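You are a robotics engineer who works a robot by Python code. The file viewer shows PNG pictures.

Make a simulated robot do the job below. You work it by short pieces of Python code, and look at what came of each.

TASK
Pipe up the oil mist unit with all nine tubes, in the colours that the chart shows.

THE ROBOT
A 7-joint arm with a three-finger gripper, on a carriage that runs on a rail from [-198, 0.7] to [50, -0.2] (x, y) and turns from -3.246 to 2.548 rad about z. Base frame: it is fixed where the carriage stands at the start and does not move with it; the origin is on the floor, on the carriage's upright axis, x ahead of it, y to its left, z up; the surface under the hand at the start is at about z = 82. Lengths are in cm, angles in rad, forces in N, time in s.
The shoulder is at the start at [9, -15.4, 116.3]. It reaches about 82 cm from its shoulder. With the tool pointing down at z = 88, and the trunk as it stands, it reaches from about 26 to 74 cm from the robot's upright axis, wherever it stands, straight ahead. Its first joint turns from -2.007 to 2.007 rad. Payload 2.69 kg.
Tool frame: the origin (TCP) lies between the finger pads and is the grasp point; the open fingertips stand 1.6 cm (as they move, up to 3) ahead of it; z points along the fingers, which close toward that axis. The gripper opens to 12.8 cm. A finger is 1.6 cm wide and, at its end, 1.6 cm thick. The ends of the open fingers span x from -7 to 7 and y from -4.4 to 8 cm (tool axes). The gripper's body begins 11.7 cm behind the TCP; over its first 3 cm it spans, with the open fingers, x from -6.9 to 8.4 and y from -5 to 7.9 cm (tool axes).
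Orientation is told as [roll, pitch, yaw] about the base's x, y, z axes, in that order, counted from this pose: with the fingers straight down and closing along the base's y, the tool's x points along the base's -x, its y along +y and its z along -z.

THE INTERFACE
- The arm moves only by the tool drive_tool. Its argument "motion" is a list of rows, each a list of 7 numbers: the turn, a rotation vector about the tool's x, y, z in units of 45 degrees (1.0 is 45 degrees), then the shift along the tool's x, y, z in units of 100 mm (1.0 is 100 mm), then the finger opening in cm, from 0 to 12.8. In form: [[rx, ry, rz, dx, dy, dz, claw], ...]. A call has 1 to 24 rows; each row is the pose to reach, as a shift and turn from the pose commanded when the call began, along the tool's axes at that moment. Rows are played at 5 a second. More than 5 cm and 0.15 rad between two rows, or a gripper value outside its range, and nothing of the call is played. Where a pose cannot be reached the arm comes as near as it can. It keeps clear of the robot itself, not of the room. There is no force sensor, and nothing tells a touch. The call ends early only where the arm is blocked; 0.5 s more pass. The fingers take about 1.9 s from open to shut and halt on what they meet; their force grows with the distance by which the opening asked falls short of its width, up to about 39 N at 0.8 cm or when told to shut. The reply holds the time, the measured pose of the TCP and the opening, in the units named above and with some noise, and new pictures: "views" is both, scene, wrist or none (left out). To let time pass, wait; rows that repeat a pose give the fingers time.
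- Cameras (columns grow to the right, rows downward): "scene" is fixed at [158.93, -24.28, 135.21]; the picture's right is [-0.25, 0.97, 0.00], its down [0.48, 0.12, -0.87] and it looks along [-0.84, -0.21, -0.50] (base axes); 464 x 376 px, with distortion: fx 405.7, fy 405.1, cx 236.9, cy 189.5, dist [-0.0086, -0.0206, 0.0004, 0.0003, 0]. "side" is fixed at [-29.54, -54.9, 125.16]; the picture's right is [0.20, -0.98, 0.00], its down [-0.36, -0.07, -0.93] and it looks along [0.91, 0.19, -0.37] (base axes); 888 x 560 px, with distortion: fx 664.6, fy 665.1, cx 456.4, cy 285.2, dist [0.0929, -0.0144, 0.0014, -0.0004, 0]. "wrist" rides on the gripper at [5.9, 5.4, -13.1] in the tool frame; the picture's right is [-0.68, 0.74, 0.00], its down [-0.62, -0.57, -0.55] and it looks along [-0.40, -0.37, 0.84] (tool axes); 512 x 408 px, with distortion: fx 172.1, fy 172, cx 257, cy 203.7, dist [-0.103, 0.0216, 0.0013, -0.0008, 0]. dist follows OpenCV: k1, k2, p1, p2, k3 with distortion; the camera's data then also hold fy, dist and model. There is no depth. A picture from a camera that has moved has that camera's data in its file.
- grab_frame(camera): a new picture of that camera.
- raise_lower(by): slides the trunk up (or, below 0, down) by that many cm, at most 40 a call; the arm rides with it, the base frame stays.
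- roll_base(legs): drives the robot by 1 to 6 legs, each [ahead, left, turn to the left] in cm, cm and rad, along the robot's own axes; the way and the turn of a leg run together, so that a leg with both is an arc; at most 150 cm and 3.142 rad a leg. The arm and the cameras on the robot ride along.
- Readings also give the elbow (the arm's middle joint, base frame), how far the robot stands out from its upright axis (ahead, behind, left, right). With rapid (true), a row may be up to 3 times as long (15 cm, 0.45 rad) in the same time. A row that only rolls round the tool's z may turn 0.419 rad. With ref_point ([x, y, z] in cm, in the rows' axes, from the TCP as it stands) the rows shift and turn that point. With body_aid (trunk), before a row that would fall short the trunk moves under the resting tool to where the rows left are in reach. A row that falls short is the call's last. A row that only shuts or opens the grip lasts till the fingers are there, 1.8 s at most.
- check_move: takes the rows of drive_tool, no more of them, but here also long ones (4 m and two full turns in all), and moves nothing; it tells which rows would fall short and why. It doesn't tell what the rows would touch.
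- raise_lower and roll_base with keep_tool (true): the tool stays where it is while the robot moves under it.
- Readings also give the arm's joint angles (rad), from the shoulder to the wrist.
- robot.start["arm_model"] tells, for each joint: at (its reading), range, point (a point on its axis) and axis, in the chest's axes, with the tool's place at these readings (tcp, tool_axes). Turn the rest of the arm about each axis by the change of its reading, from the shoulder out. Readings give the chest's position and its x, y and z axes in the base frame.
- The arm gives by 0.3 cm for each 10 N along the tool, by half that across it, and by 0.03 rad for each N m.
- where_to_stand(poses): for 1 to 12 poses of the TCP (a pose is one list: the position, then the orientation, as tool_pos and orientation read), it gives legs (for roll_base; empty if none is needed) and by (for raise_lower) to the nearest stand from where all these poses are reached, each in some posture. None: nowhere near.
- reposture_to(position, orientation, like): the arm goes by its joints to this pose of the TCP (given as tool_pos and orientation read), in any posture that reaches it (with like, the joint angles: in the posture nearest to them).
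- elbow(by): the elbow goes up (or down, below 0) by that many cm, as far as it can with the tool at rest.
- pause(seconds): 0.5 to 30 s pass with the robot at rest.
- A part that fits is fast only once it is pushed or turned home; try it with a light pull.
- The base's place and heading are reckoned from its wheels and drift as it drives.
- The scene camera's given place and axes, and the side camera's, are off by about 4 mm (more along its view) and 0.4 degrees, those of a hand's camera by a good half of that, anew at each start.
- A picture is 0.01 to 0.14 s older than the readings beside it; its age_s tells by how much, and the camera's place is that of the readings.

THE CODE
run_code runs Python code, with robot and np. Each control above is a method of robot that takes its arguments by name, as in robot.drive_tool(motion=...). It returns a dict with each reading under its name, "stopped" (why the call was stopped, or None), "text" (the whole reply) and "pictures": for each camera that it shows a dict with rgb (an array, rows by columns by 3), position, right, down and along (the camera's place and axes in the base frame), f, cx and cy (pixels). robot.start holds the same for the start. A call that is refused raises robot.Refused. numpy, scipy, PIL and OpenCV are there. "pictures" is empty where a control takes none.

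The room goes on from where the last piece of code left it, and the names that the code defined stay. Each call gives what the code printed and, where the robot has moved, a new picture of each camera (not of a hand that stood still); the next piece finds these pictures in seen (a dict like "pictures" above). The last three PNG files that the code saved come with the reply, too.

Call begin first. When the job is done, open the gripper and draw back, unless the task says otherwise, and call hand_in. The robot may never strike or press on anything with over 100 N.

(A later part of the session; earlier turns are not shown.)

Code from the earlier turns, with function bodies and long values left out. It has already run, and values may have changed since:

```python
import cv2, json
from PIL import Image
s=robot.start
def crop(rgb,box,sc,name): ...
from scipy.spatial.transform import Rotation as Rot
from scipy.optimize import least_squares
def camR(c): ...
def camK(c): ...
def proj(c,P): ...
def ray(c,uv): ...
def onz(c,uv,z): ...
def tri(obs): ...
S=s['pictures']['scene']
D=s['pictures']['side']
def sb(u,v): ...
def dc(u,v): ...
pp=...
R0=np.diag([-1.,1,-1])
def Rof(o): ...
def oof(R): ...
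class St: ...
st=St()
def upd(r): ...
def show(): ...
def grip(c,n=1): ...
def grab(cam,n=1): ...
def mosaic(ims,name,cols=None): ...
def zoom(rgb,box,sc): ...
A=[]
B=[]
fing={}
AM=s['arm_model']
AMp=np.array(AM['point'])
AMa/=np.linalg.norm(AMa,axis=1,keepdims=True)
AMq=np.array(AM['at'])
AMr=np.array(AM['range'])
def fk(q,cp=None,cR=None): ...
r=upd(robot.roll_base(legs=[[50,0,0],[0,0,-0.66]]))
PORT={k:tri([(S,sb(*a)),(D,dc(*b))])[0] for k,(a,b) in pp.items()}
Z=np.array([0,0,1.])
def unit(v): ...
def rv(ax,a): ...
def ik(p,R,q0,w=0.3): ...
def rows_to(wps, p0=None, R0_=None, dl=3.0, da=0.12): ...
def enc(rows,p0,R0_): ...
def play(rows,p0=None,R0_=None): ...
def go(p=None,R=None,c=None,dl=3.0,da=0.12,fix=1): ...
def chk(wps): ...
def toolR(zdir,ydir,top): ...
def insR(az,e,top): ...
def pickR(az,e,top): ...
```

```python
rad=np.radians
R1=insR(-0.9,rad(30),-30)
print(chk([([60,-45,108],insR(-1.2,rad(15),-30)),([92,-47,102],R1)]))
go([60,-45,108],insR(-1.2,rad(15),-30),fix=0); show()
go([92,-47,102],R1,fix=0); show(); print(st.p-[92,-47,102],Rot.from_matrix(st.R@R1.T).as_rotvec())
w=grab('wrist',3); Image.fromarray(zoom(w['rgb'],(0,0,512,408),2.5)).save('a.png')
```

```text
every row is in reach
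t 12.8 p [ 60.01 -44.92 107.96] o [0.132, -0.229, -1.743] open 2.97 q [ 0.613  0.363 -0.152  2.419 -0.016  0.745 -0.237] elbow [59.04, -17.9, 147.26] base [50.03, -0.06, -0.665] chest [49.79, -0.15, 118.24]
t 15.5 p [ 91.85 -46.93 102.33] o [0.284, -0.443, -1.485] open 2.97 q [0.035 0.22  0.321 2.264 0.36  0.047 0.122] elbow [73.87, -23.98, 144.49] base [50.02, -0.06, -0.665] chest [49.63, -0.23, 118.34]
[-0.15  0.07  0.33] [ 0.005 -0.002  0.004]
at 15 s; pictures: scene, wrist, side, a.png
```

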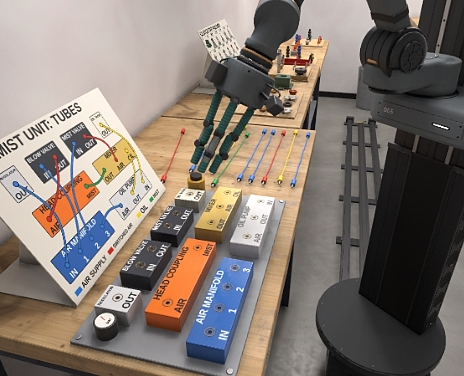

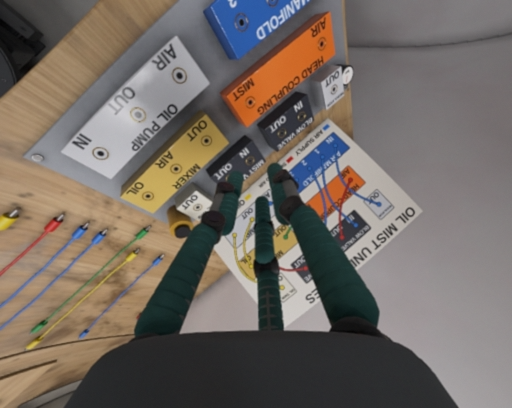

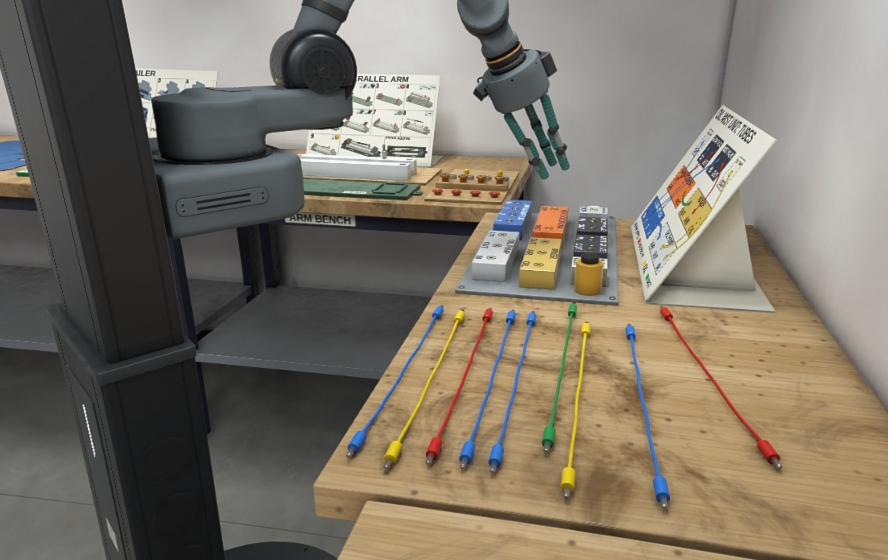

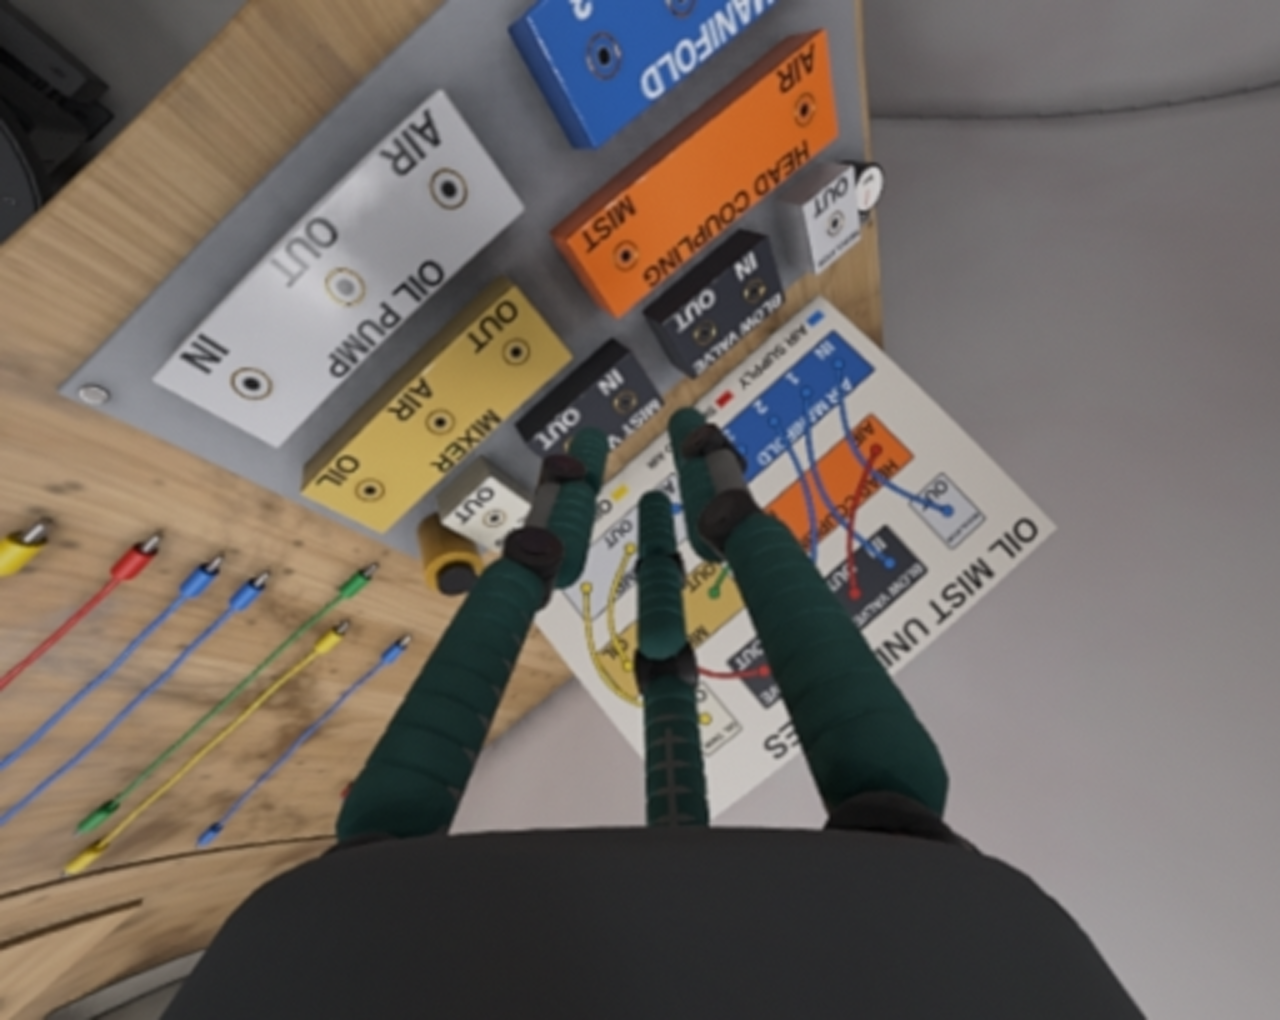

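```python
cal=[]
grip(9,2)
poses=[([92,-55,101],insR(-1.3,rad(40),-30)),([102,-53,100],insR(-0.9,rad(35),-30)),([110,-52,97],insR(-0.7,rad(35),-30)),([116,-44,96],insR(-0.5,rad(35),-30)),([102,-42,96],insR(-0.7,rad(30),-30)),([88,-44,96],insR(-1.0,rad(30),-30))]
print(chk(poses))
for p,R in poses:
    go(p,R); show(); print(st.p-p,Rot.from_matrix(st.R@R.T).as_rotvec())
    cal.append((grab('wrist',3),grab('scene',2),grab('side',2)))
mosaic([c[0]['rgb'] for c in cal],'a.png',3)
Image.fromarray(zoom(cal[0][0]['rgb'],(130,80,430,340),4)).save('b.png')
```

```text
every row is in reach
t 18.8 p [ 91.95 -54.97 101.05] o [0.398, -0.593, -1.947] open 9.02 q [-0.361  0.716  0.585  2.004  1.03  -0.253 -0.15 ] elbow [79.33, -24.88, 140.6] base [50.03, -0.06, -0.665] chest [49.74, -0.19, 118.41]
[-0.05  0.03  0.05] [-0.003  0.    -0.001]
t 20.7 p [101.99 -52.93  99.91] o [0.34, -0.522, -1.517] open 9.02 q [ 0.154 -0.07   0.634  1.869  1.944 -0.103 -1.248] elbow [79.67, -28.96, 139.42] base [50.03, -0.06, -0.665] chest [49.74, -0.13, 118.39]
[-0.01  0.07 -0.09] [-0.002 -0.003 -0.001]
t 22.3 p [110.04 -51.98  97.04] o [0.329, -0.517, -1.313] open 9.02 q [ 0.387 -0.461  0.866  1.503  2.831 -0.209 -2.121] elbow [82.5, -31.47, 134.4] base [50.03, -0.06, -0.665] chest [49.75, -0.09, 118.44]
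[0.04 0.02 0.04] [ 0.001  0.007 -0.003]
t: 23.3
tool_pos: [114.07, -46.53, 96.42]
orientation: [0.333, -0.53, -1.179]
opening: 9.02
joint angles: [0.456, -0.658, 0.911, 1.445, 2.836, -0.213, -2.133]
elbow: [83.67, -29.35, 133.13]
out of reach, approached as far as the arm can: row 3 (row 3: joint 5 at its end (1 is at the shoulder); short by 0.7 cm and 0.017 rad)
joints allow a turn about the tool's z of: [5.236, -0.873]
trunk travel left (down, up): [-80.0, 19.0]
robot x, y, heading: [50.03, -0.06, -0.665]
stands out: [84.2, 219.3, 23.9, 175.0]
chest position: [49.77, -0.09, 118.42]
chest axes: [[0.7858, -0.6185, -0.0001], [0.6185, 0.7858, -0.0004], [0.0003, 0.0003, 1.0]]
t 23.3 p [114.07 -46.53  96.42] o [0.333, -0.53, -1.179] open 9.02 q [ 0.456 -0.658  0.911  1.445  2.836 -0.213 -2.133] elbow [83.67, -29.35, 133.13] base [50.03, -0.06, -0.665] chest [49.77, -0.09, 118.42]
[-1.93 -2.53  0.42] [-0.011 -0.001 -0.067]
t 25.3 p [102.1  -41.98  95.96] o [0.285, -0.438, -1.294] open 9.02 q [ 0.827 -1.131  0.735  1.792  2.269 -0.229 -1.339] elbow [76.03, -27.3, 137.41] base [50.03, -0.06, -0.665] chest [49.79, -0.12, 118.42]
[ 0.1   0.02 -0.04] [ 0.01  -0.001 -0.004]
t 27.5 p [ 87.96 -44.03  95.97] o [0.278, -0.444, -1.587] open 9.02 q [ 1.389 -1.648  0.682  1.887  2.08  -0.358 -0.867] elbow [66.19, -26.01, 138.0] base [50.03, -0.06, -0.665] chest [49.75, -0.28, 117.94]
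[-0.04 -0.03 -0.03] [ 0.004  0.003 -0.   ]
at 27 s; pictures: scene, wrist, side, a.png, b.png
```

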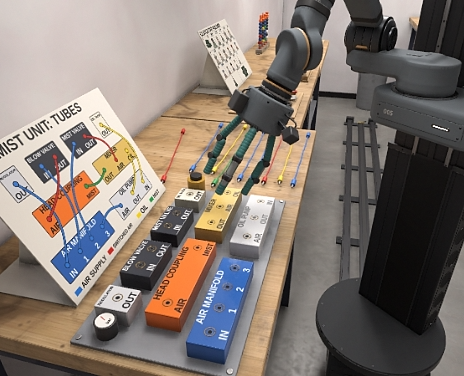

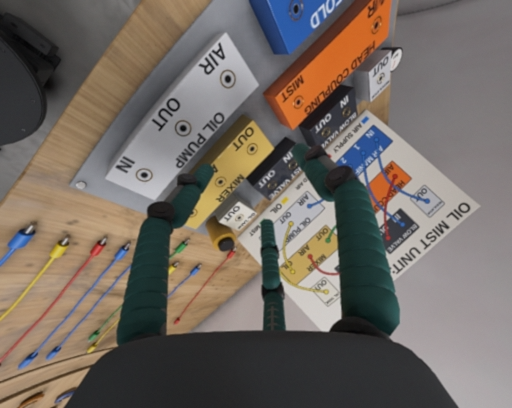

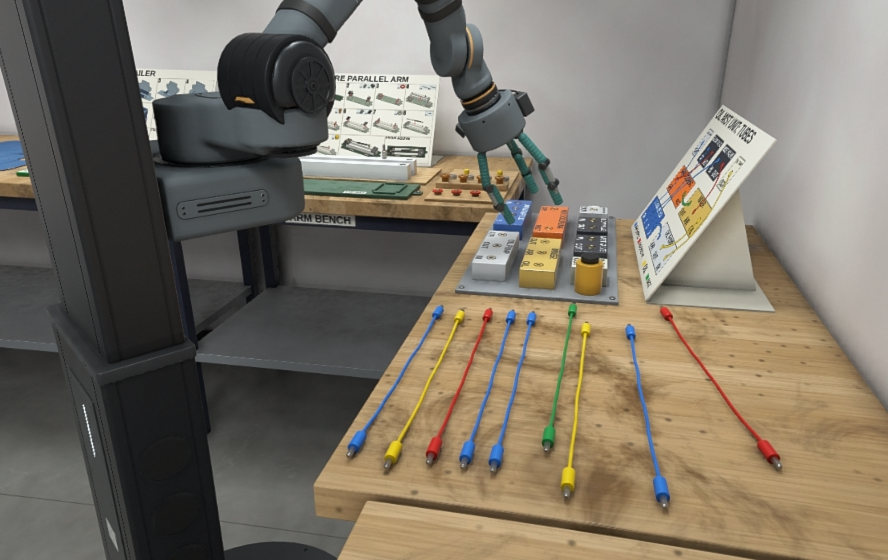

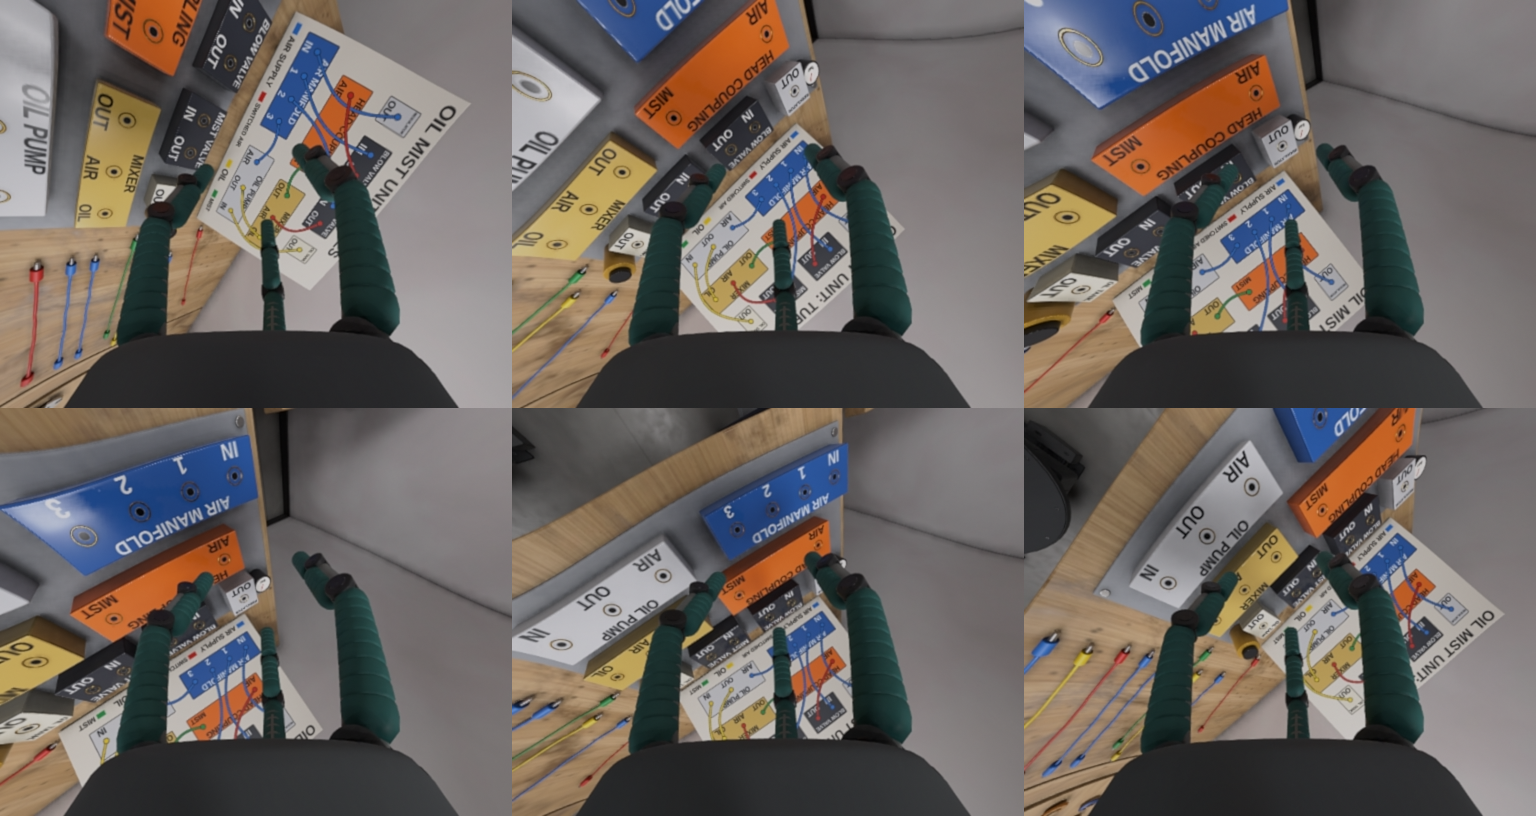

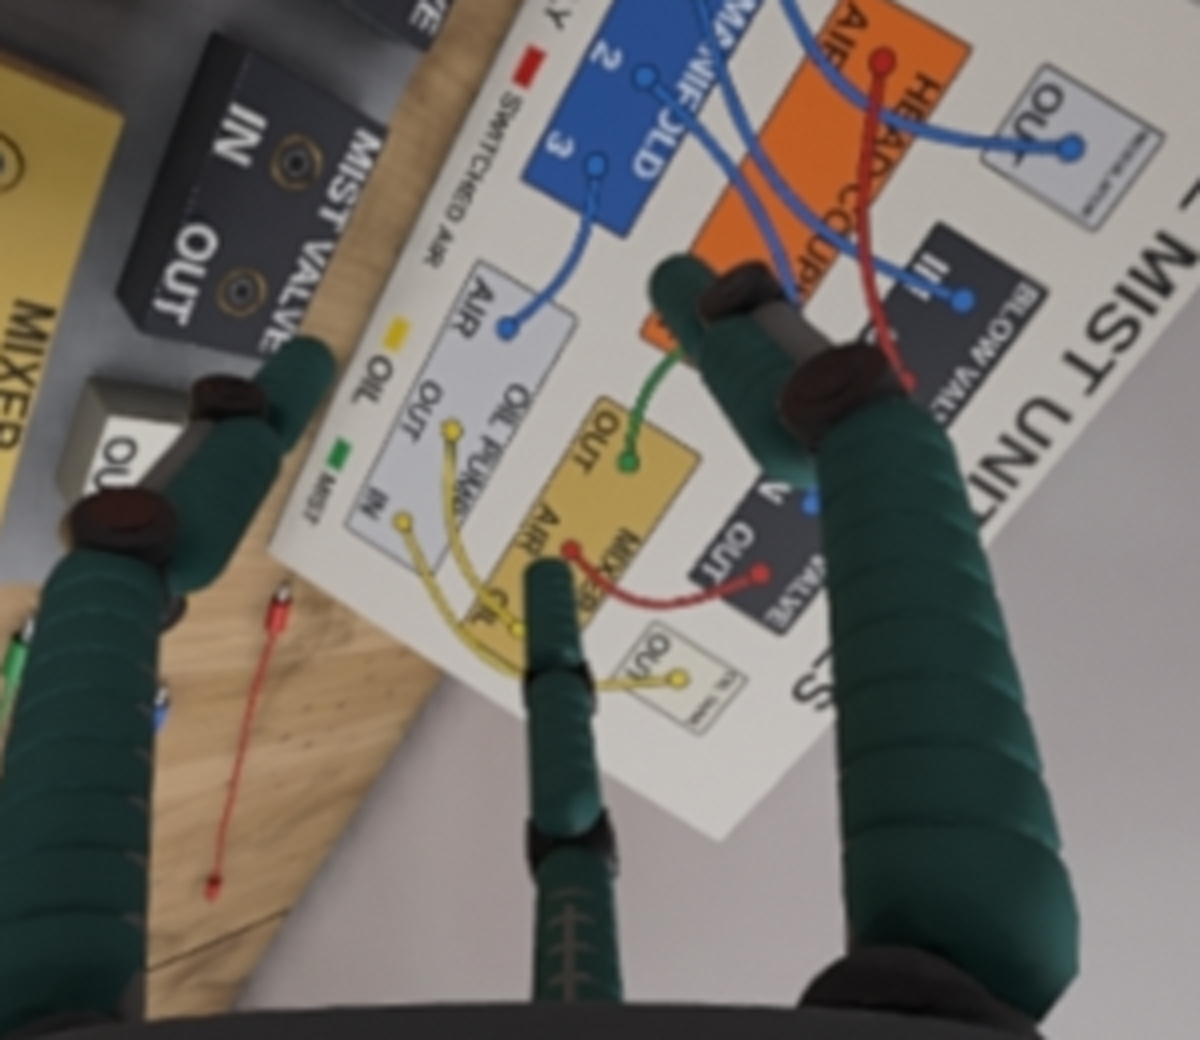

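```python
def rect(c,P,half=2.0,res=0.04,ex=None,ey=None):
    ex=np.array([1.,0,0]) if ex is None else ex; ey=np.array([0,-1.,0]) if ey is None else ey
    hx,hy=(half,half) if np.isscalar(half) else half
    gx=np.arange(-round(hx/res),round(hx/res)+1)*res; gy=np.arange(-round(hy/res),round(hy/res)+1)*res
    X,Y=np.meshgrid(gx,gy); W=np.array(P)+X[...,None]*ex+Y[...,None]*ey
    uv=proj(c,W.reshape(-1,3)).reshape(X.shape+(2,)).astype(np.float32)
    q=(W-c['position'])@camR(c).T; bad=(q[...,2]<=0)|(np.hypot(q[...,0],q[...,1])>2.6*q[...,2]); uv[bad]=-10
    return cv2.remap(c.get('avg',c['rgb']).astype(np.float32),uv[...,0],uv[...,1],cv2.INTER_CUBIC)
u8=lambda a:np.clip(a,0,255).astype(np.uint8)
S3=dict(S);D3=dict(D)
views=[c[0] for c in cal]+[w]+[S,D]
ims=[]
for c in views:
    for k in PORT: ims.append(u8(rect(c,[PORT[k][0],PORT[k][1],86.8],1.8,0.04)))
mosaic(ims,'a.png',18); print(list(PORT))
```

```text
['pIN', 'pOUT', 'pAIR', 'xOIL', 'xAIR', 'xOUT', 'hMIST', 'hAIR', 'm3', 'm2', 'm1', 'mIN', 'vOUT', 'vIN', 'bOUT', 'bIN', 'rOUT', 'tOUT']
at 27 s; pictures: a.png
```

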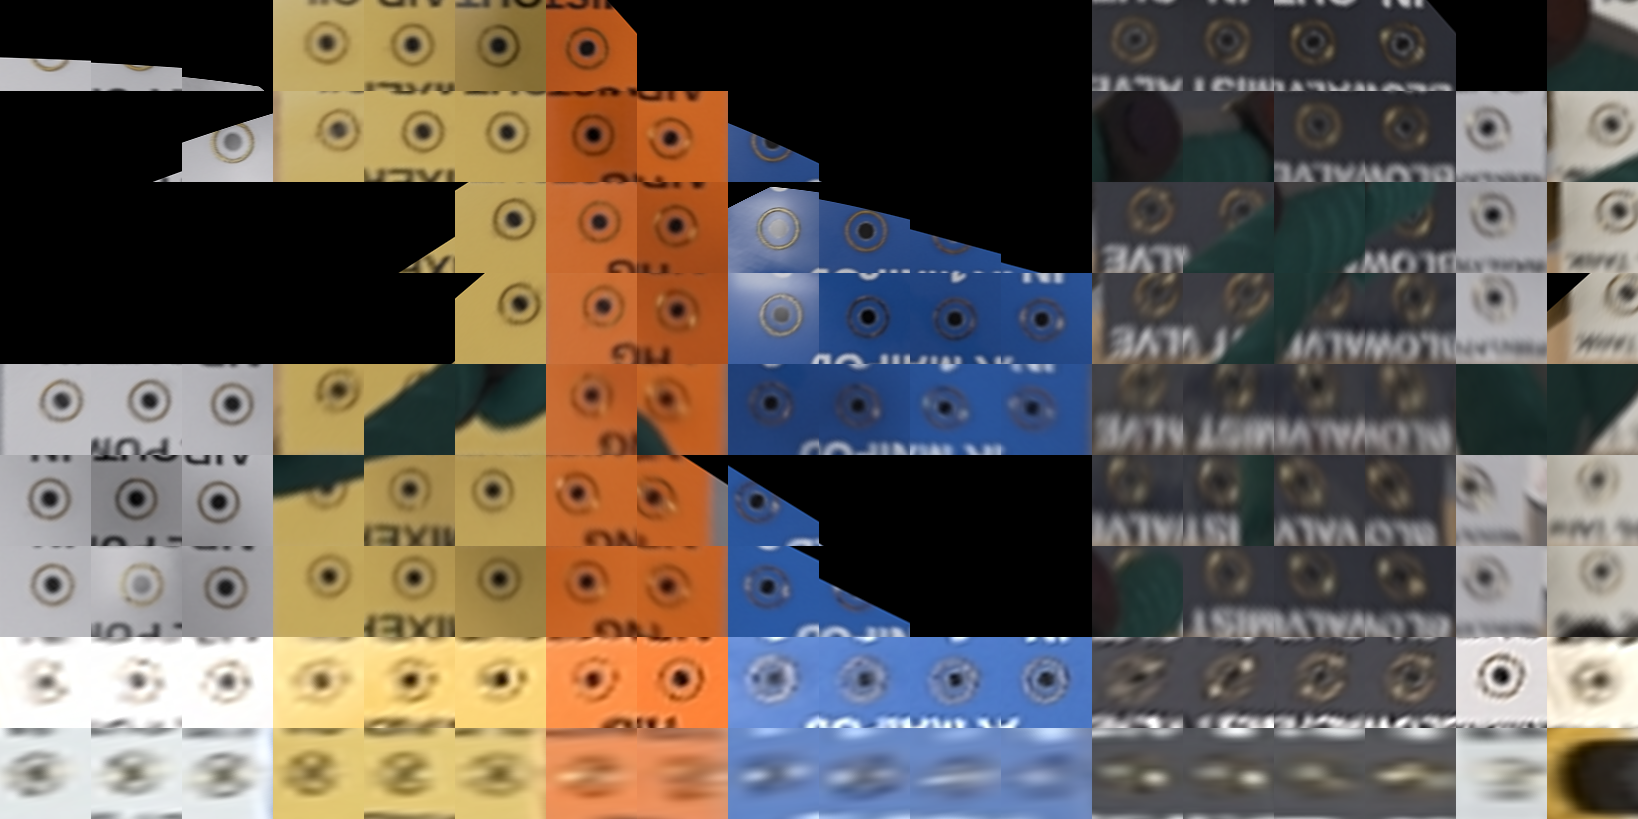

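```python
from scipy.ndimage import map_coordinates, gaussian_filter
from scipy.optimize import minimize
def symfit(c,P,search=0.9,rmax=1.08):
    res=0.04; half=search+rmax+0.2; im=rect(c,P,half,res); g=im.mean(2); n=g.shape[0]//2
    rr=np.arange(0.08,rmax,0.06); th=np.linspace(0,2*np.pi,36,endpoint=False); ox=rr[:,None]*np.cos(th)/res; oy=rr[:,None]*np.sin(th)/res
    def cost(d):
        v=map_coordinates(g,[n-d[1]/res+oy,n+d[0]/res+ox],order=1,mode='nearest'); return v.var(1).mean()/(v.var()+1e-6)
    gs=np.arange(-search,search+.01,0.12); best=min(((cost((a,b)),a,b) for a in gs for b in gs))
    r=minimize(cost,best[1:],method='Nelder-Mead',options=dict(xatol=.003,fatol=1e-5,initial_simplex=np.array(best[1:])+np.array([[0,0],[.05,0],[0,.05]])))
    Q=np.array(P)+[r.x[0],r.x[1],0]; return Q,r.fun,proj(c,Q)[0]
names=list(PORT)
def detect_ports(c,z=86.8,search=0.9,thr=0.5):
    out={}
    for k in names:
        P=np.array([PORT[k][0],PORT[k][1],z]); uv=proj(c,P)[0]; h,w_=c['rgb'].shape[:2]
        q=(P-c['position'])@camR(c).T
        if q[2]<=0 or np.hypot(q[0],q[1])>2.2*q[2] or not(10<uv[0]<w_-10 and 10<uv[1]<h-10): continue
        Q,f,uv=symfit(c,P,search)
        if f<thr: out[k]=(Q,f,uv)
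    return out
det=[detect_ports(c) for c in views[:8]]
for d in det: print({k:(round(v[0][0]-PORT[k][0],2),round(v[0][1]-PORT[k][1],2),round(v[1],2)) for k,v in d.items()})
```

```text
{'xOIL': (np.float64(0.34), np.float64(0.1), np.float64(0.01)), 'xAIR': (np.float64(0.13), np.float64(0.03), np.float64(0.01)), 'xOUT': (np.float64(-0.07), np.float64(-0.01), np.float64(0.04)), 'hMIST': (np.float64(-0.17), np.float64(-0.12), np.float64(0.01)), 'vOUT': (np.float64(-0.11), np.float64(0.24), np.float64(0.2)), 'vIN': (np.float64(-0.04), np.float64(0.21), np.float64(0.25)), 'bOUT': (np.float64(0.38), np.float64(-0.29), np.float64(0.2)), 'bIN': (np.float64(0.35), np.float64(-0.33), np.float64(0.24))}
{'xOIL': (np.float64(0.81), np.float64(0.26), np.float64(0.03)), 'xAIR': (np.float64(0.55), np.float64(0.19), np.float64(0.01)), 'xOUT': (np.float64(0.28), np.float64(0.16), np.float64(0.01)), 'hMIST': (np.float64(0.08), np.float64(0.06), np.float64(0.01)), 'hAIR': (np.float64(-0.47), np.float64(-0.08), np.float64(0.05)), 'vIN': (np.float64(0.94), np.float64(0.45), np.float64(0.45)), 'bOUT': (np.float64(-0.04), np.float64(0.46), np.float64(0.21)), 'bIN': (np.float64(-0.8), np.float64(0.8), np.float64(0.16)), 'rOUT': (np.float64(-0.55), np.float64(0.33), np.float64(0.04)), 'tOUT': (np.float64(0.76), np.float64(0.47), np.float64(0.03))}
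{'xOUT': (np.float64(0.54), np.float64(0.32), np.float64(0.02)), 'hMIST': (np.float64(0.32), np.float64(0.21), np.float64(0.01)), 'hAIR': (np.float64(-0.27), np.float64(0.06), np.float64(0.06)), 'm3': (np.float64(0.19), np.float64(-0.04), np.float64(0.38)), 'm2': (np.float64(0.06), np.float64(-0.17), np.float64(0.26)), 'vOUT': (np.float64(0.53), np.float64(0.7), np.float64(0.18)), 'vIN': (np.float64(0.58), np.float64(0.7), np.float64(0.5)), 'bIN': (np.float64(0.54), np.float64(0.0), np.float64(0.22)), 'rOUT': (np.float64(-0.35), np.float64(0.5), np.float64(0.03)), 'tOUT': (np.float64(1.06), np.float64(0.66), np.float64(0.05))}
{'xOUT': (np.float64(0.78), np.float64(0.58), np.float64(0.03)), 'hMIST': (np.float64(0.48), np.float64(0.48), np.float64(0.01)), 'hAIR': (np.float64(-0.2), np.float64(0.33), np.float64(0.08)), 'm3': (np.float64(0.3), np.float64(0.11), np.float64(0.42)), 'm2': (np.float64(0.15), np.float64(0.05), np.float64(0.02)), 'm1': (np.float64(-0.02), np.float64(-0.02), np.float64(0.03)), 'mIN': (np.float64(-0.19), np.float64(-0.04), np.float64(0.08)), 'vOUT': (np.float64(-0.41), np.float64(-1.11), np.float64(0.5)), 'vIN': (np.float64(-0.31), np.float64(-1.05), np.float64(0.45)), 'bOUT': (np.float64(0.74), np.float64(0.43), np.float64(0.4)), 'bIN': (np.float64(0.66), np.float64(0.4), np.float64(0.36)), 'rOUT': (np.float64(-0.28), np.float64(0.83), np.float64(0.03)), 'tOUT': (np.float64(-0.14), np.float64(-0.95), np.float64(0.32))}
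{'pIN': (np.float64(0.65), np.float64(0.34), np.float64(0.01)), 'pOUT': (np.float64(0.53), np.float64(0.35), np.float64(0.01)), 'pAIR': (np.float64(0.2), np.float64(0.22), np.float64(0.0)), 'xOIL': (np.float64(0.81), np.float64(0.76), np.float64(0.04)), 'xOUT': (np.float64(-0.3), np.float64(1.17), np.float64(0.4)), 'hMIST': (np.float64(0.02), np.float64(0.57), np.float64(0.05)), 'hAIR': (np.float64(-0.64), np.float64(0.41), np.float64(0.09)), 'm3': (np.float64(-0.1), np.float64(0.25), np.float64(0.05)), 'm2': (np.float64(-0.26), np.float64(0.15), np.float64(0.08)), 'm1': (np.float64(-0.42), np.float64(0.07), np.float64(0.09)), 'mIN': (np.float64(-0.57), np.float64(0.05), np.float64(0.07)), 'vOUT': (np.float64(-0.95), np.float64(-0.94), np.float64(0.27)), 'vIN': (np.float64(0.64), np.float64(0.51), np.float64(0.43)), 'bOUT': (np.float64(0.89), np.float64(-1.0), np.float64(0.43)), 'bIN': (np.float64(0.19), np.float64(0.46), np.float64(0.31))}
{'pIN': (np.float64(0.17), np.float64(0.06), np.float64(0.01)), 'pOUT': (np.float64(-0.0), np.float64(0.06), np.float64(0.01)), 'pAIR': (np.float64(-0.35), np.float64(-0.07), np.float64(0.01)), 'xAIR': (np.float64(0.01), np.float64(0.45), np.float64(0.01)), 'xOUT': (np.float64(-0.3), np.float64(0.4), np.float64(0.01)), 'hMIST': (np.float64(-0.55), np.float64(0.29), np.float64(0.07)), 'hAIR': (np.float64(-1.16), np.float64(0.12), np.float64(0.09)), 'vOUT': (np.float64(0.09), np.float64(0.4), np.float64(0.36)), 'vIN': (np.float64(0.21), np.float64(0.32), np.float64(0.25)), 'bOUT': (np.float64(-0.11), np.float64(0.26), np.float64(0.24)), 'bIN': (np.float64(-0.33), np.float64(0.16), np.float64(0.26)), 'rOUT': (np.float64(-1.26), np.float64(0.57), np.float64(0.08)), 'tOUT': (np.float64(0.21), np.float64(0.81), np.float64(0.04))}
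{'pIN': (np.float64(0.29), np.float64(0.27), np.float64(0.01)), 'pOUT': (np.float64(0.24), np.float64(0.25), np.float64(0.24)), 'pAIR': (np.float64(-0.07), np.float64(0.14), np.float64(0.01)), 'xOIL': (np.float64(0.43), np.float64(0.61), np.float64(0.01)), 'xAIR': (np.float64(0.19), np.float64(0.54), np.float64(0.01)), 'xOUT': (np.float64(-0.04), np.float64(0.5), np.float64(0.01)), 'hMIST': (np.float64(-0.19), np.float64(0.38), np.float64(0.04)), 'hAIR': (np.float64(-0.6), np.float64(0.22), np.float64(0.04)), 'm3': (np.float64(-0.23), np.float64(0.18), np.float64(0.08)), 'vIN': (np.float64(0.52), np.float64(0.31), np.float64(0.2)), 'bOUT': (np.float64(0.35), np.float64(0.27), np.float64(0.07)), 'bIN': (np.float64(0.23), np.float64(0.22), np.float64(0.05)), 'rOUT': (np.float64(-0.67), np.float64(0.55), np.float64(0.04)), 'tOUT': (np.float64(0.36), np.float64(0.79), np.float64(0.02))}
{'pIN': (np.float64(0.03), np.float64(0.0), np.float64(0.09)), 'pOUT': (np.float64(0.06), np.float64(0.06), np.float64(0.07)), 'pAIR': (np.float64(0.0), np.float64(0.03), np.float64(0.06)), 'xOIL': (np.float64(0.12), np.float64(0.05), np.float64(0.04)), 'xAIR': (np.float64(0.03), np.float64(0.09), np.float64(0.06)), 'xOUT': (np.float64(0.01), np.float64(0.11), np.float64(0.08)), 'hMIST': (np.float64(0.06), np.float64(0.11), np.float64(0.06)), 'hAIR': (np.float64(-0.05), np.float64(0.14), np.float64(0.03)), 'm3': (np.float64(0.02), np.float64(0.16), np.float64(0.19)), 'm2': (np.float64(0.03), np.float64(0.11), np.float64(0.07)), 'm1': (np.float64(0.01), np.float64(0.1), np.float64(0.07)), 'mIN': (np.float64(0.0), np.float64(0.12), np.float64(0.09)), 'vOUT': (np.float64(0.53), np.float64(0.63), np.float64(0.23)), 'vIN': (np.float64(-0.52), np.float64(-0.31), np.float64(0.1)), 'bOUT': (np.float64(-0.48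), np.float64(-0.3), np.float64(0.24)), 'bIN': (np.float64(-0.5), np.float64(-0.32), np.float64(0.28)), 'rOUT': (np.float64(-0.01), np.float64(0.26), np.float64(0.03)), 'tOUT': (np.float64(0.3), np.float64(0.07), np.float64(0.15))}
at 27 s; pictures: none, as the robot has not moved
```

```python
np.set_printoptions(legacy='1.25')
def symfit(c,P,search=0.9,rmax=1.08,dark=False):
    res=0.04; half=search+rmax+0.2; im=rect(c,P,half,res); g=(im[...,0]-im[...,2]) if dark else im.mean(2); n=g.shape[0]//2
    if dark: rmax=1.25
    rr=np.arange(0.08,rmax,0.06); th=np.linspace(0,2*np.pi,36,endpoint=False); ox=rr[:,None]*np.cos(th)/res; oy=rr[:,None]*np.sin(th)/res
    def cost(d):
        v=map_coordinates(g,[n-d[1]/res+oy,n+d[0]/res+ox],order=1,mode='nearest'); return v.var(1).mean()/(v.var()+1e-6)
    gs=np.arange(-search,search+.01,0.12); best=min(((cost((a,b)),a,b) for a in gs for b in gs))
    r=minimize(cost,best[1:],method='Nelder-Mead',options=dict(xatol=.003,fatol=1e-5,initial_simplex=np.array(best[1:])+np.array([[0,0],[.05,0],[0,.05]])))
    Q=np.array(P)+[r.x[0],r.x[1],0]; return Q,r.fun,proj(c,Q)[0]
DARK=('vOUT','vIN','bOUT','bIN')
def detect_ports(c,z=None,search=0.9,thr=0.2,keys=None):
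    out={}
    for k in keys or names:
        P=np.array([PORT[k][0],PORT[k][1],z or PORT[k][2]]); uv=proj(c,P)[0]; h,w_=c['rgb'].shape[:2]
        q=(P-c['position'])@camR(c).T
        if q[2]<=0 or np.hypot(q[0],q[1])>2.2*q[2] or not(10<uv[0]<w_-10 and 10<uv[1]<h-10): continue
        Q,f,uv=symfit(c,P,search,dark=k in DARK)
        if f<(thr*1.5 if k in DARK else thr): out[k]=(Q,f,uv)
    return out
def adj(c,d):
    # d: shift (3) and turn (3) in the camera's own axes
    c=dict(c); R=camR(c); u,_,vt=np.linalg.svd(R); R=u@vt
    c['position']=c['position']+d[:3]@R; R2=Rot.from_rotvec(d[3:]).as_matrix().T@R
    c['right'],c['down'],c['along']=R2; return c
def adjw(c,d,piv):
    c=dict(c); M=Rot.from_rotvec(d[3:]).as_matrix(); c['position']=M@(c['position']-piv)+piv+d[:3]
    for k in ('right','down','along'): c[k]=M@c[k]
    return c
# more wrist views with other rolls and leans
for p,R in [([84,-50,97],insR(-1.4,rad(20),90)),([84,-44,97],insR(-1.4,rad(10),90))]:
    print(chk([(p,R)]))
det=[detect_ports(c,z=86.8) for c in views[:8]]
det.append({k:(None,0.1,dc(*pp[k][1])) for k in pp})
def BA(wv,wdet,sdet,ddet):
    n=len(wv)
    def unpack(x): return x[:36].reshape(18,2),x[36],x[37:43],x[43:49],x[49:55],x[55:].reshape(n,6)
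    def f(x):
        xy,z,dw,ds,dd,dv=unpack(x); P={k:np.r_[xy[i],z] for i,k in enumerate(names)}; r=[]
        for c,d,v in zip(wv,wdet,dv):
            if not d: continue
            cc=adjw(adj(c,dw),v,c['tp']); r.append(((proj(cc,[P[k] for k in d])-[d[k][2] for k in d])/0.2).ravel())
        r.append(((proj(adj(S,ds),[P[k] for k in sdet])-[sdet[k][2] for k in sdet])/0.25).ravel())
        r.append(((proj(adj(D,dd),[P[k] for k in ddet])-[ddet[k][2] for k in ddet])/0.4).ravel())
        r+= [dw/[.2,.2,.3,.004,.004,.004],ds/[.4,.4,.8,.007,.007,.007],dd/[.4,.4,.8,.007,.007,.007],(dv/[.06,.06,.06,.003,.003,.003]).ravel()]
        return np.concatenate(r)
    x0=np.r_[np.array([PORT[k][:2] for k in names]).ravel(),86.8,np.zeros(18+6*n)]
    r=least_squares(f,x0,loss='soft_l1',f_scale=1.5,x_scale='jac'); print('rms',np.sqrt(np.mean(r.fun**2)),'max',np.abs(r.fun).max())
    return unpack(r.x)
xy,z,dw,ds,dd,dv=BA(views[:7],det[:7],det[7],det[8])
print(z,dw,ds,dd); print(dv)
for k,v in zip(names,xy): print(k,v)
```

```text
every row is in reach
every row is in reach
rms 3.412715748274325 max 33.23269136814332
86.32148915532666 [-0.084  0.154 -0.415  0.     0.002 -0.004] [-0.368  0.157 -0.171 -0.001  0.006  0.002] [-0.063  0.341  0.72  -0.001 -0.001  0.003]
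[[-0.006 -0.007 -0.113 -0.001 -0.     0.   ]
 [ 0.008  0.037  0.066 -0.001 -0.    -0.   ]
 [ 0.017 -0.012 -0.032 -0.     0.     0.001]
 [ 0.012  0.032  0.052 -0.001  0.     0.   ]
 [-0.029 -0.039 -0.039  0.006 -0.001  0.   ]
 [ 0.035  0.127  0.06   0.001  0.     0.001]
 [-0.045 -0.16  -0.002 -0.002  0.002 -0.   ]]
pIN [ 80.303 -38.449]
pOUT [ 87.294 -38.487]
pAIR [ 94.295 -38.517]
xOIL [ 78.294 -46.897]
xAIR [ 84.777 -46.93 ]
xOUT [ 91.268 -46.963]
hMIST [100.255 -47.   ]
hAIR [115.21  -47.058]
m3 [104.287 -38.559]
m2 [109.274 -38.586]
m1 [114.258 -38.6  ]
mIN [119.249 -38.614]
vOUT [ 89.745 -55.426]
vIN [ 94.707 -55.458]
bOUT [102.735 -55.526]
bIN [107.726 -55.556]
rOUT [116.148 -55.492]
tOUT [ 81.269 -55.365]
at 27 s; pictures: scene, wrist, side
```

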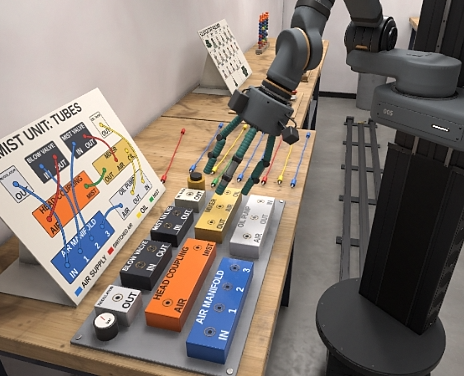

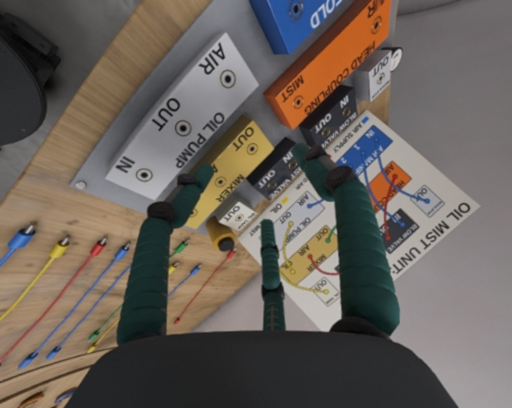

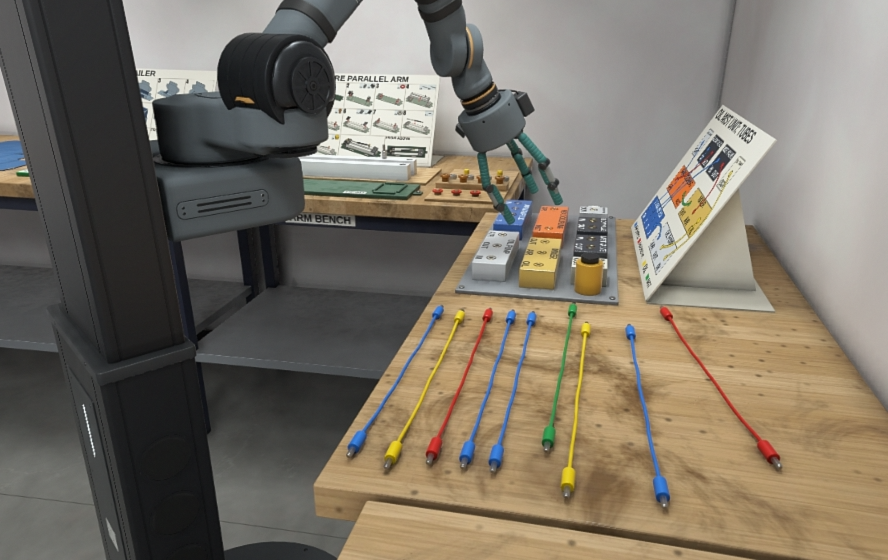

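```python
for k,v in zip(names,xy): PORT[k]=np.r_[v,z]
go([75,-45,108],fix=0); show()
r=upd(robot.raise_lower(by=-10,keep_tool=True)); show()
R=insR(-1.3,rad(10),-30); p=np.array([75,-45,106.])
q,er=ik(p,R,np.array([0.3,0.2,0.3,2,0,1,0])); print(q,er)
r=upd(robot.reposture_to(position=list(p),orientation=list(oof(R)),like=list(q))); print(r['text'])
```

```text
t 29.1 p [ 74.94 -45.11 108.07] o [0.28, -0.446, -1.585] open 9.02 q [ 1.271 -1.265  0.049  2.318  2.697 -0.368 -1.723] elbow [52.85, -21.7, 146.79] base [50.02, -0.06, -0.665] chest [49.72, -0.27, 117.94]
t 30.1 p [ 75.07 -45.11 108.04] o [0.278, -0.446, -1.586] open 9.02 q [ 1.326 -1.333  0.033  2.229  2.84  -0.483 -1.805] elbow [51.71, -20.98, 144.24] base [50.03, -0.06, -0.665] chest [49.86, -0.22, 115.91]
[ 0.193  0.364  0.055  2.141 -0.255  0.898  0.376] 1.1019048350512768e-05
t: 34.4
tool_pos: [74.94, -45.07, 106.01]
orientation: [0.089, -0.151, -1.83]
opening: 9.02
joint angles: [0.195, 0.36, 0.051, 2.135, -0.258, 0.909, 0.374]
elbow: [66.36, -20.57, 144.35]
trunk travel left (down, up): [-77.4, 21.6]
robot x, y, heading: [50.03, -0.06, -0.665]
stands out: [53.7, 219.3, 23.8, 175.0]
chest position: [49.77, -0.24, 115.65]
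chest axes: [[0.7858, -0.6185, 0.0], [0.6185, 0.7858, 0.0004], [-0.0002, -0.0003, 1.0]]
at 34 s; pictures: scene, wrist, side
```

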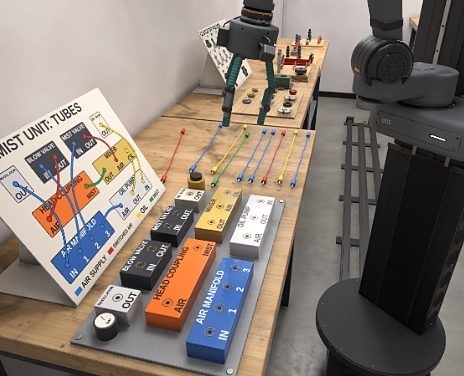

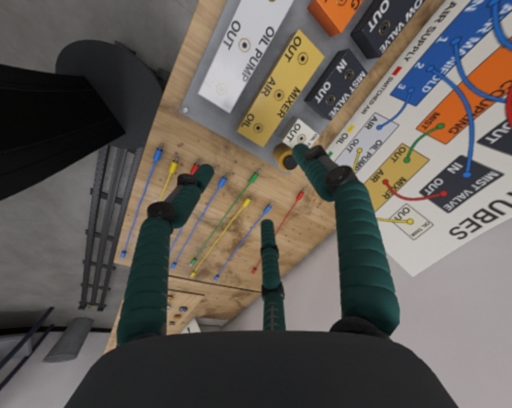

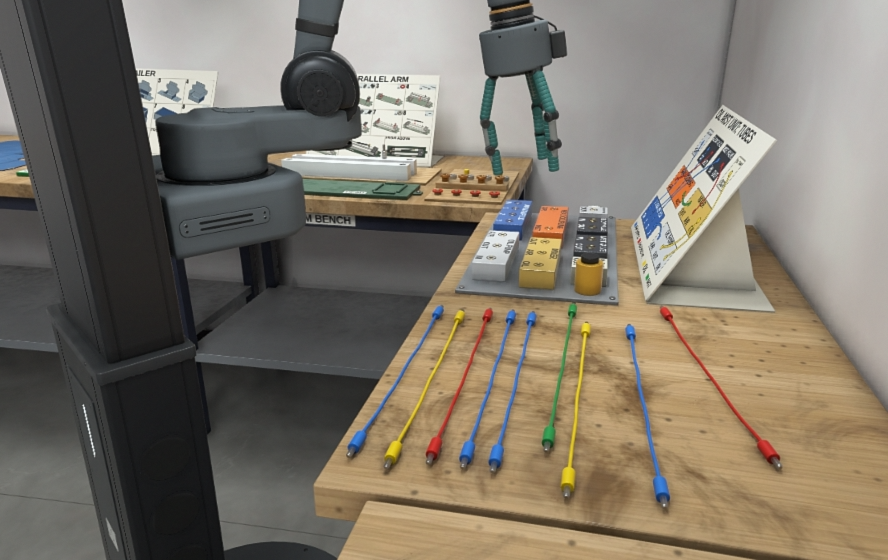

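```python
go([82,-45,100],fix=0)
r=upd(robot.raise_lower(by=-9,keep_tool=True)); show()
def vert(yaw): return Rof([0,0,yaw])
poses=[([92,-46,95],vert(-1.8)),([95,-46,95],vert(-0.7)),([92,-46,94],vert(0.4)),([90,-44,97],vert(-1.2)),([92,-46,95],vert(-2.8)),([95,-50,95],rv([0,1,0],-.25)@vert(-3.6)),([100,-47,94],insR(-0.7,rad(30),-30)),([112,-50,93],insR(-0.7,rad(32),-30)),([116,-40,93],insR(-0.55,rad(30),-30)),([84,-50,97],insR(-0.9,rad(30),-30))]
print(chk(poses))
cal2=[]
for p,R in poses:
    ok=go(p,R); show()
    if not ok: break
    cal2.append((grab('wrist',3),grab('scene',2),grab('side',2)))
mosaic([c[0]['rgb'] for c in cal2],'a.png',4)
```

```text
t 37.5 p [ 82.09 -44.9  100.07] o [0.089, -0.153, -1.829] open 9.02 q [ 0.077  0.309  0.126  1.902 -0.351  1.105  0.499] elbow [69.3, -20.93, 134.71] base [50.03, -0.06, -0.665] chest [49.71, -0.23, 106.69]
every row is in reach
t 39.4 p [ 92.18 -46.    94.89] o [0.0, 0.002, -1.802] open 9.02 q [ 0.045  0.18   0.56   1.428 -0.384  1.361  0.524] elbow [77.73, -28.55, 129.23] base [50.03, -0.06, -0.665] chest [49.73, -0.24, 106.7]
t 42.3 p [ 94.98 -45.93  95.12] o [0.001, -0.006, -0.704] open 9.02 q [ 0.162 -0.033  0.62   1.318 -0.403  1.419 -0.496] elbow [79.15, -29.36, 127.93] base [50.03, -0.06, -0.665] chest [49.72, -0.22, 106.7]
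t 45.3 p [ 92.02 -46.07  94.08] o [-0.002, 0.009, 0.396] open 9.02 q [ 0.319 -0.202  0.571  1.45  -0.382  1.323 -1.546] elbow [76.24, -29.88, 129.08] base [50.03, -0.06, -0.665] chest [49.72, -0.21, 106.7]
t 48.9 p [ 90.11 -43.95  96.97] o [0.003, 0.001, -1.194] open 9.02 q [ 0.136  0.061  0.433  1.564 -0.38   1.351 -0.052] elbow [75.42, -26.69, 131.4] base [50.03, -0.06, -0.665] chest [49.72, -0.23, 106.7]
t 52.7 p [ 91.94 -46.04  94.97] o [0.0, 0.0, -2.802] open 9.02 q [-0.073  0.344  0.576  1.401 -0.391  1.377  1.473] elbow [78.69, -27.48, 128.94] base [50.03, -0.06, -0.665] chest [49.71, -0.23, 106.7]
t 55.0 p [ 94.97 -50.    95.01] o [-0.109, 0.216, 2.672] open 9.02 q [-0.11   0.515  0.641  1.316 -0.11   1.271  2.068] elbow [77.36, -29.84, 127.93] base [50.03, -0.06, -0.665] chest [49.72, -0.23, 106.7]
t 60.8 p [ 99.94 -46.93  94.01] o [0.289, -0.439, -1.293] open 9.02 q [0.087 0.038 0.382 1.965 0.115 0.325 0.18 ] elbow [75.55, -24.55, 131.89] base [50.03, -0.06, -0.665] chest [49.7, -0.26, 106.7]
t 62.7 p [111.91 -50.06  92.95] o [0.302, -0.48, -1.297] open 9.02 q [-0.087  0.122  0.721  1.408 -0.138  0.525  0.391] elbow [84.28, -26.45, 126.25] base [50.03, -0.06, -0.665] chest [49.71, -0.23, 106.7]
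t 64.6 p [115.94 -39.97  92.98] o [0.284, -0.444, -1.135] open 9.02 q [-0.178  0.059  0.656  1.508 -0.122  0.525  0.38 ] elbow [85.75, -21.89, 127.56] base [50.03, -0.06, -0.665] chest [49.72, -0.22, 106.7]
t 67.9 p [ 84.08 -50.07  96.88] o [0.275, -0.441, -1.486] open 9.02 q [0.34  0.045 0.096 2.246 0.161 0.344 0.068] elbow [65.91, -22.92, 134.63] base [50.03, -0.06, -0.665] chest [49.76, -0.23, 106.69]
at 68 s; pictures: scene, wrist, side
```

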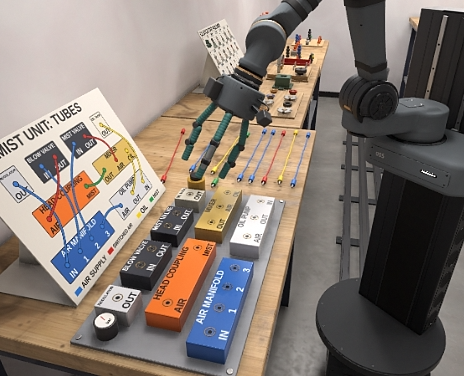

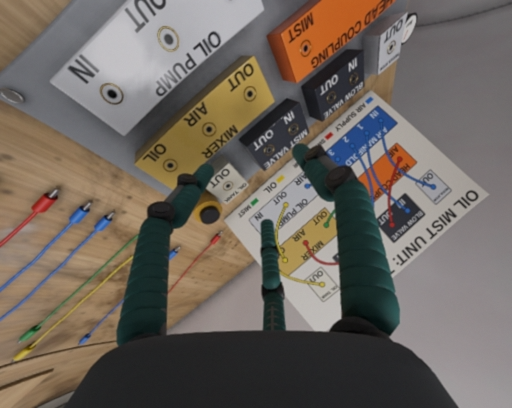

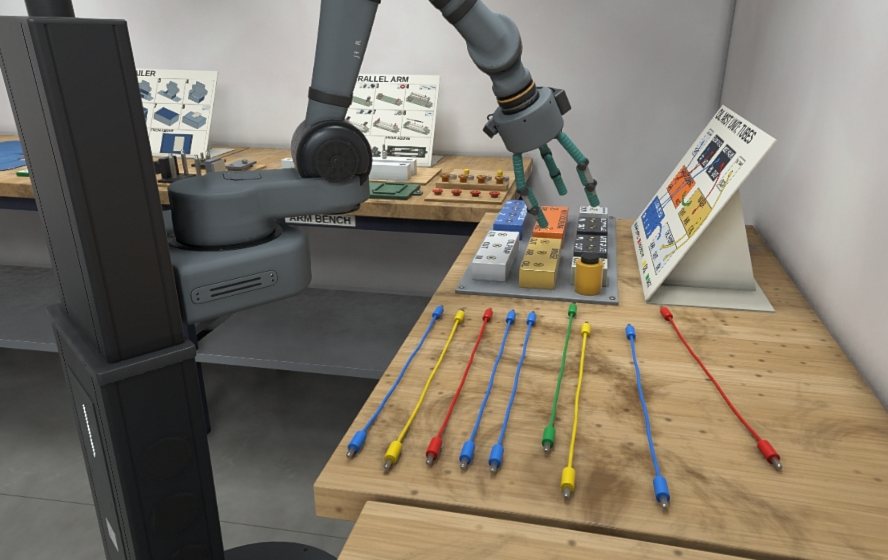

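```python
wv=views[:7]+[c[0] for c in cal2]
for it in range(2):
    wdet=[detect_ports(adj(c,dw),search=0.36,thr=0.12) for c in wv]
    sdet=detect_ports(adj(S,ds),search=0.3,thr=0.12)
    print([len(d) for d in wdet],len(sdet))
    xy,z,dw,ds,dd,dv=BA(wv,wdet,sdet,det[8])
    for k,v in zip(names,xy): PORT[k]=np.r_[v,z]
    print(z,dw,ds,dd)
print(dv*[1,1,1,100,100,100])
for k in names: print(k,PORT[k])
```

```text
[8, 8, 6, 8, 10, 9, 11, 9, 11, 8, 10, 7, 10, 9, 8, 4, 8] 12
rms 0.951443231065934 max 13.353107994190907
86.2717576538107 [-0.087  0.056 -0.418 -0.003  0.005 -0.005] [-0.355  0.18  -0.304 -0.001  0.006  0.002] [ 0.018  0.361  0.514 -0.001 -0.001  0.003]
[8, 8, 6, 8, 10, 9, 11, 9, 11, 8, 10, 7, 10, 9, 7, 4, 9] 12
rms 1.047829459558775 max 13.163911374560797
86.2713850387974 [-0.085  0.06  -0.415 -0.003  0.005 -0.005] [-0.356  0.189 -0.291 -0.001  0.006  0.002] [-0.002  0.355  0.465 -0.001 -0.001  0.003]
[[-0.01   0.024 -0.079 -0.09  -0.45   0.131]
 [ 0.006  0.036  0.058  0.    -0.111 -0.068]
 [ 0.027 -0.01  -0.007 -0.089 -0.09   0.04 ]
 [ 0.039  0.022  0.039 -0.029  0.079 -0.033]
 [-0.026  0.02  -0.033  0.021 -0.155  0.012]
 [ 0.035  0.142  0.044  0.055 -0.063 -0.051]
 [-0.026 -0.144 -0.01  -0.137  0.233 -0.121]
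 [-0.051 -0.022  0.021 -0.041  0.214 -0.097]
 [ 0.03  -0.017 -0.001  0.014  0.075 -0.024]
 [ 0.007 -0.005  0.027  0.009 -0.069  0.07 ]
 [-0.069  0.055 -0.087  0.109  0.185 -0.022]
 [ 0.023 -0.013 -0.015 -0.042 -0.023  0.176]
 [ 0.002 -0.021 -0.035 -0.085 -0.107  0.178]
 [ 0.057 -0.001  0.015 -0.032 -0.036  0.054]
 [-0.012  0.012  0.033 -0.045  0.086  0.155]
 [-0.031 -0.093  0.022 -0.146 -0.101  0.002]
 [-0.014  0.003 -0.011  0.034  0.092  0.016]]
pIN [ 80.374 -38.489  86.271]
pOUT [ 87.361 -38.514  86.271]
pAIR [ 94.371 -38.552  86.271]
xOIL [ 78.345 -46.961  86.271]
xAIR [ 84.834 -46.99   86.271]
xOUT [ 91.332 -47.017  86.271]
hMIST [100.331 -47.05   86.271]
hAIR [115.31  -47.11   86.271]
m3 [104.358 -38.589  86.271]
m2 [109.361 -38.612  86.271]
m1 [114.35  -38.628  86.271]
mIN [119.342 -38.636  86.271]
vOUT [ 89.776 -55.521  86.271]
vIN [ 94.788 -55.542  86.271]
bOUT [102.794 -55.559  86.271]
bIN [107.942 -55.659  86.271]
rOUT [116.261 -55.578  86.271]
tOUT [ 81.296 -55.454  86.271]
at 68 s; pictures: none, as the robot has not moved
```

```python
PORT['bIN']=np.array([107.79,-55.57,z]); PZ=z
CORR={'wrist':dw,'scene':ds,'side':dd}
def G(cam,n=2): return adj(grab(cam,n),CORR[cam])
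S1=adj(S,ds); D1=adj(D,dd)
pv=[]
for p,R in [([70,-42,94],vert(-1.6)),([60,-36,90],vert(-1.6)),([62,-44,90],vert(-0.6))]:
    go(p,R); show(); pv.append(G('wrist',3))
ims=[u8(rect(c,[66,-45,82.6],(8,16),0.04)) for c in pv+[S1,D1]]
mosaic(ims,'a.png')
```

```text
t 70.3 p [ 70.11 -41.89  93.81] o [0.0, -0.002, -1.598] open 9.02 q [ 0.394  0.192  0.087  2.225 -0.258  0.967  0.087] elbow [64.26, -23.53, 135.34] base [50.03, -0.06, -0.665] chest [49.71, -0.24, 106.7]
t 72.7 p [ 59.93 -35.89  90.01] o [-0.002, 0.004, -1.602] open 9.02 q [ 0.342  0.712 -0.014  2.566 -0.182  0.688 -0.295] elbow [62.21, -20.33, 135.42] base [50.03, -0.06, -0.665] chest [49.75, -0.26, 106.62]
t 75.5 p [ 62.09 -44.03  89.96] o [0.001, 0.002, -0.602] open 9.02 q [ 0.326  0.616  0.223  2.243 -0.202  0.789 -1.215] elbow [62.67, -26.77, 134.0] base [50.03, -0.06, -0.665] chest [49.77, -0.25, 106.6]
at 76 s; pictures: scene, wrist, side
```

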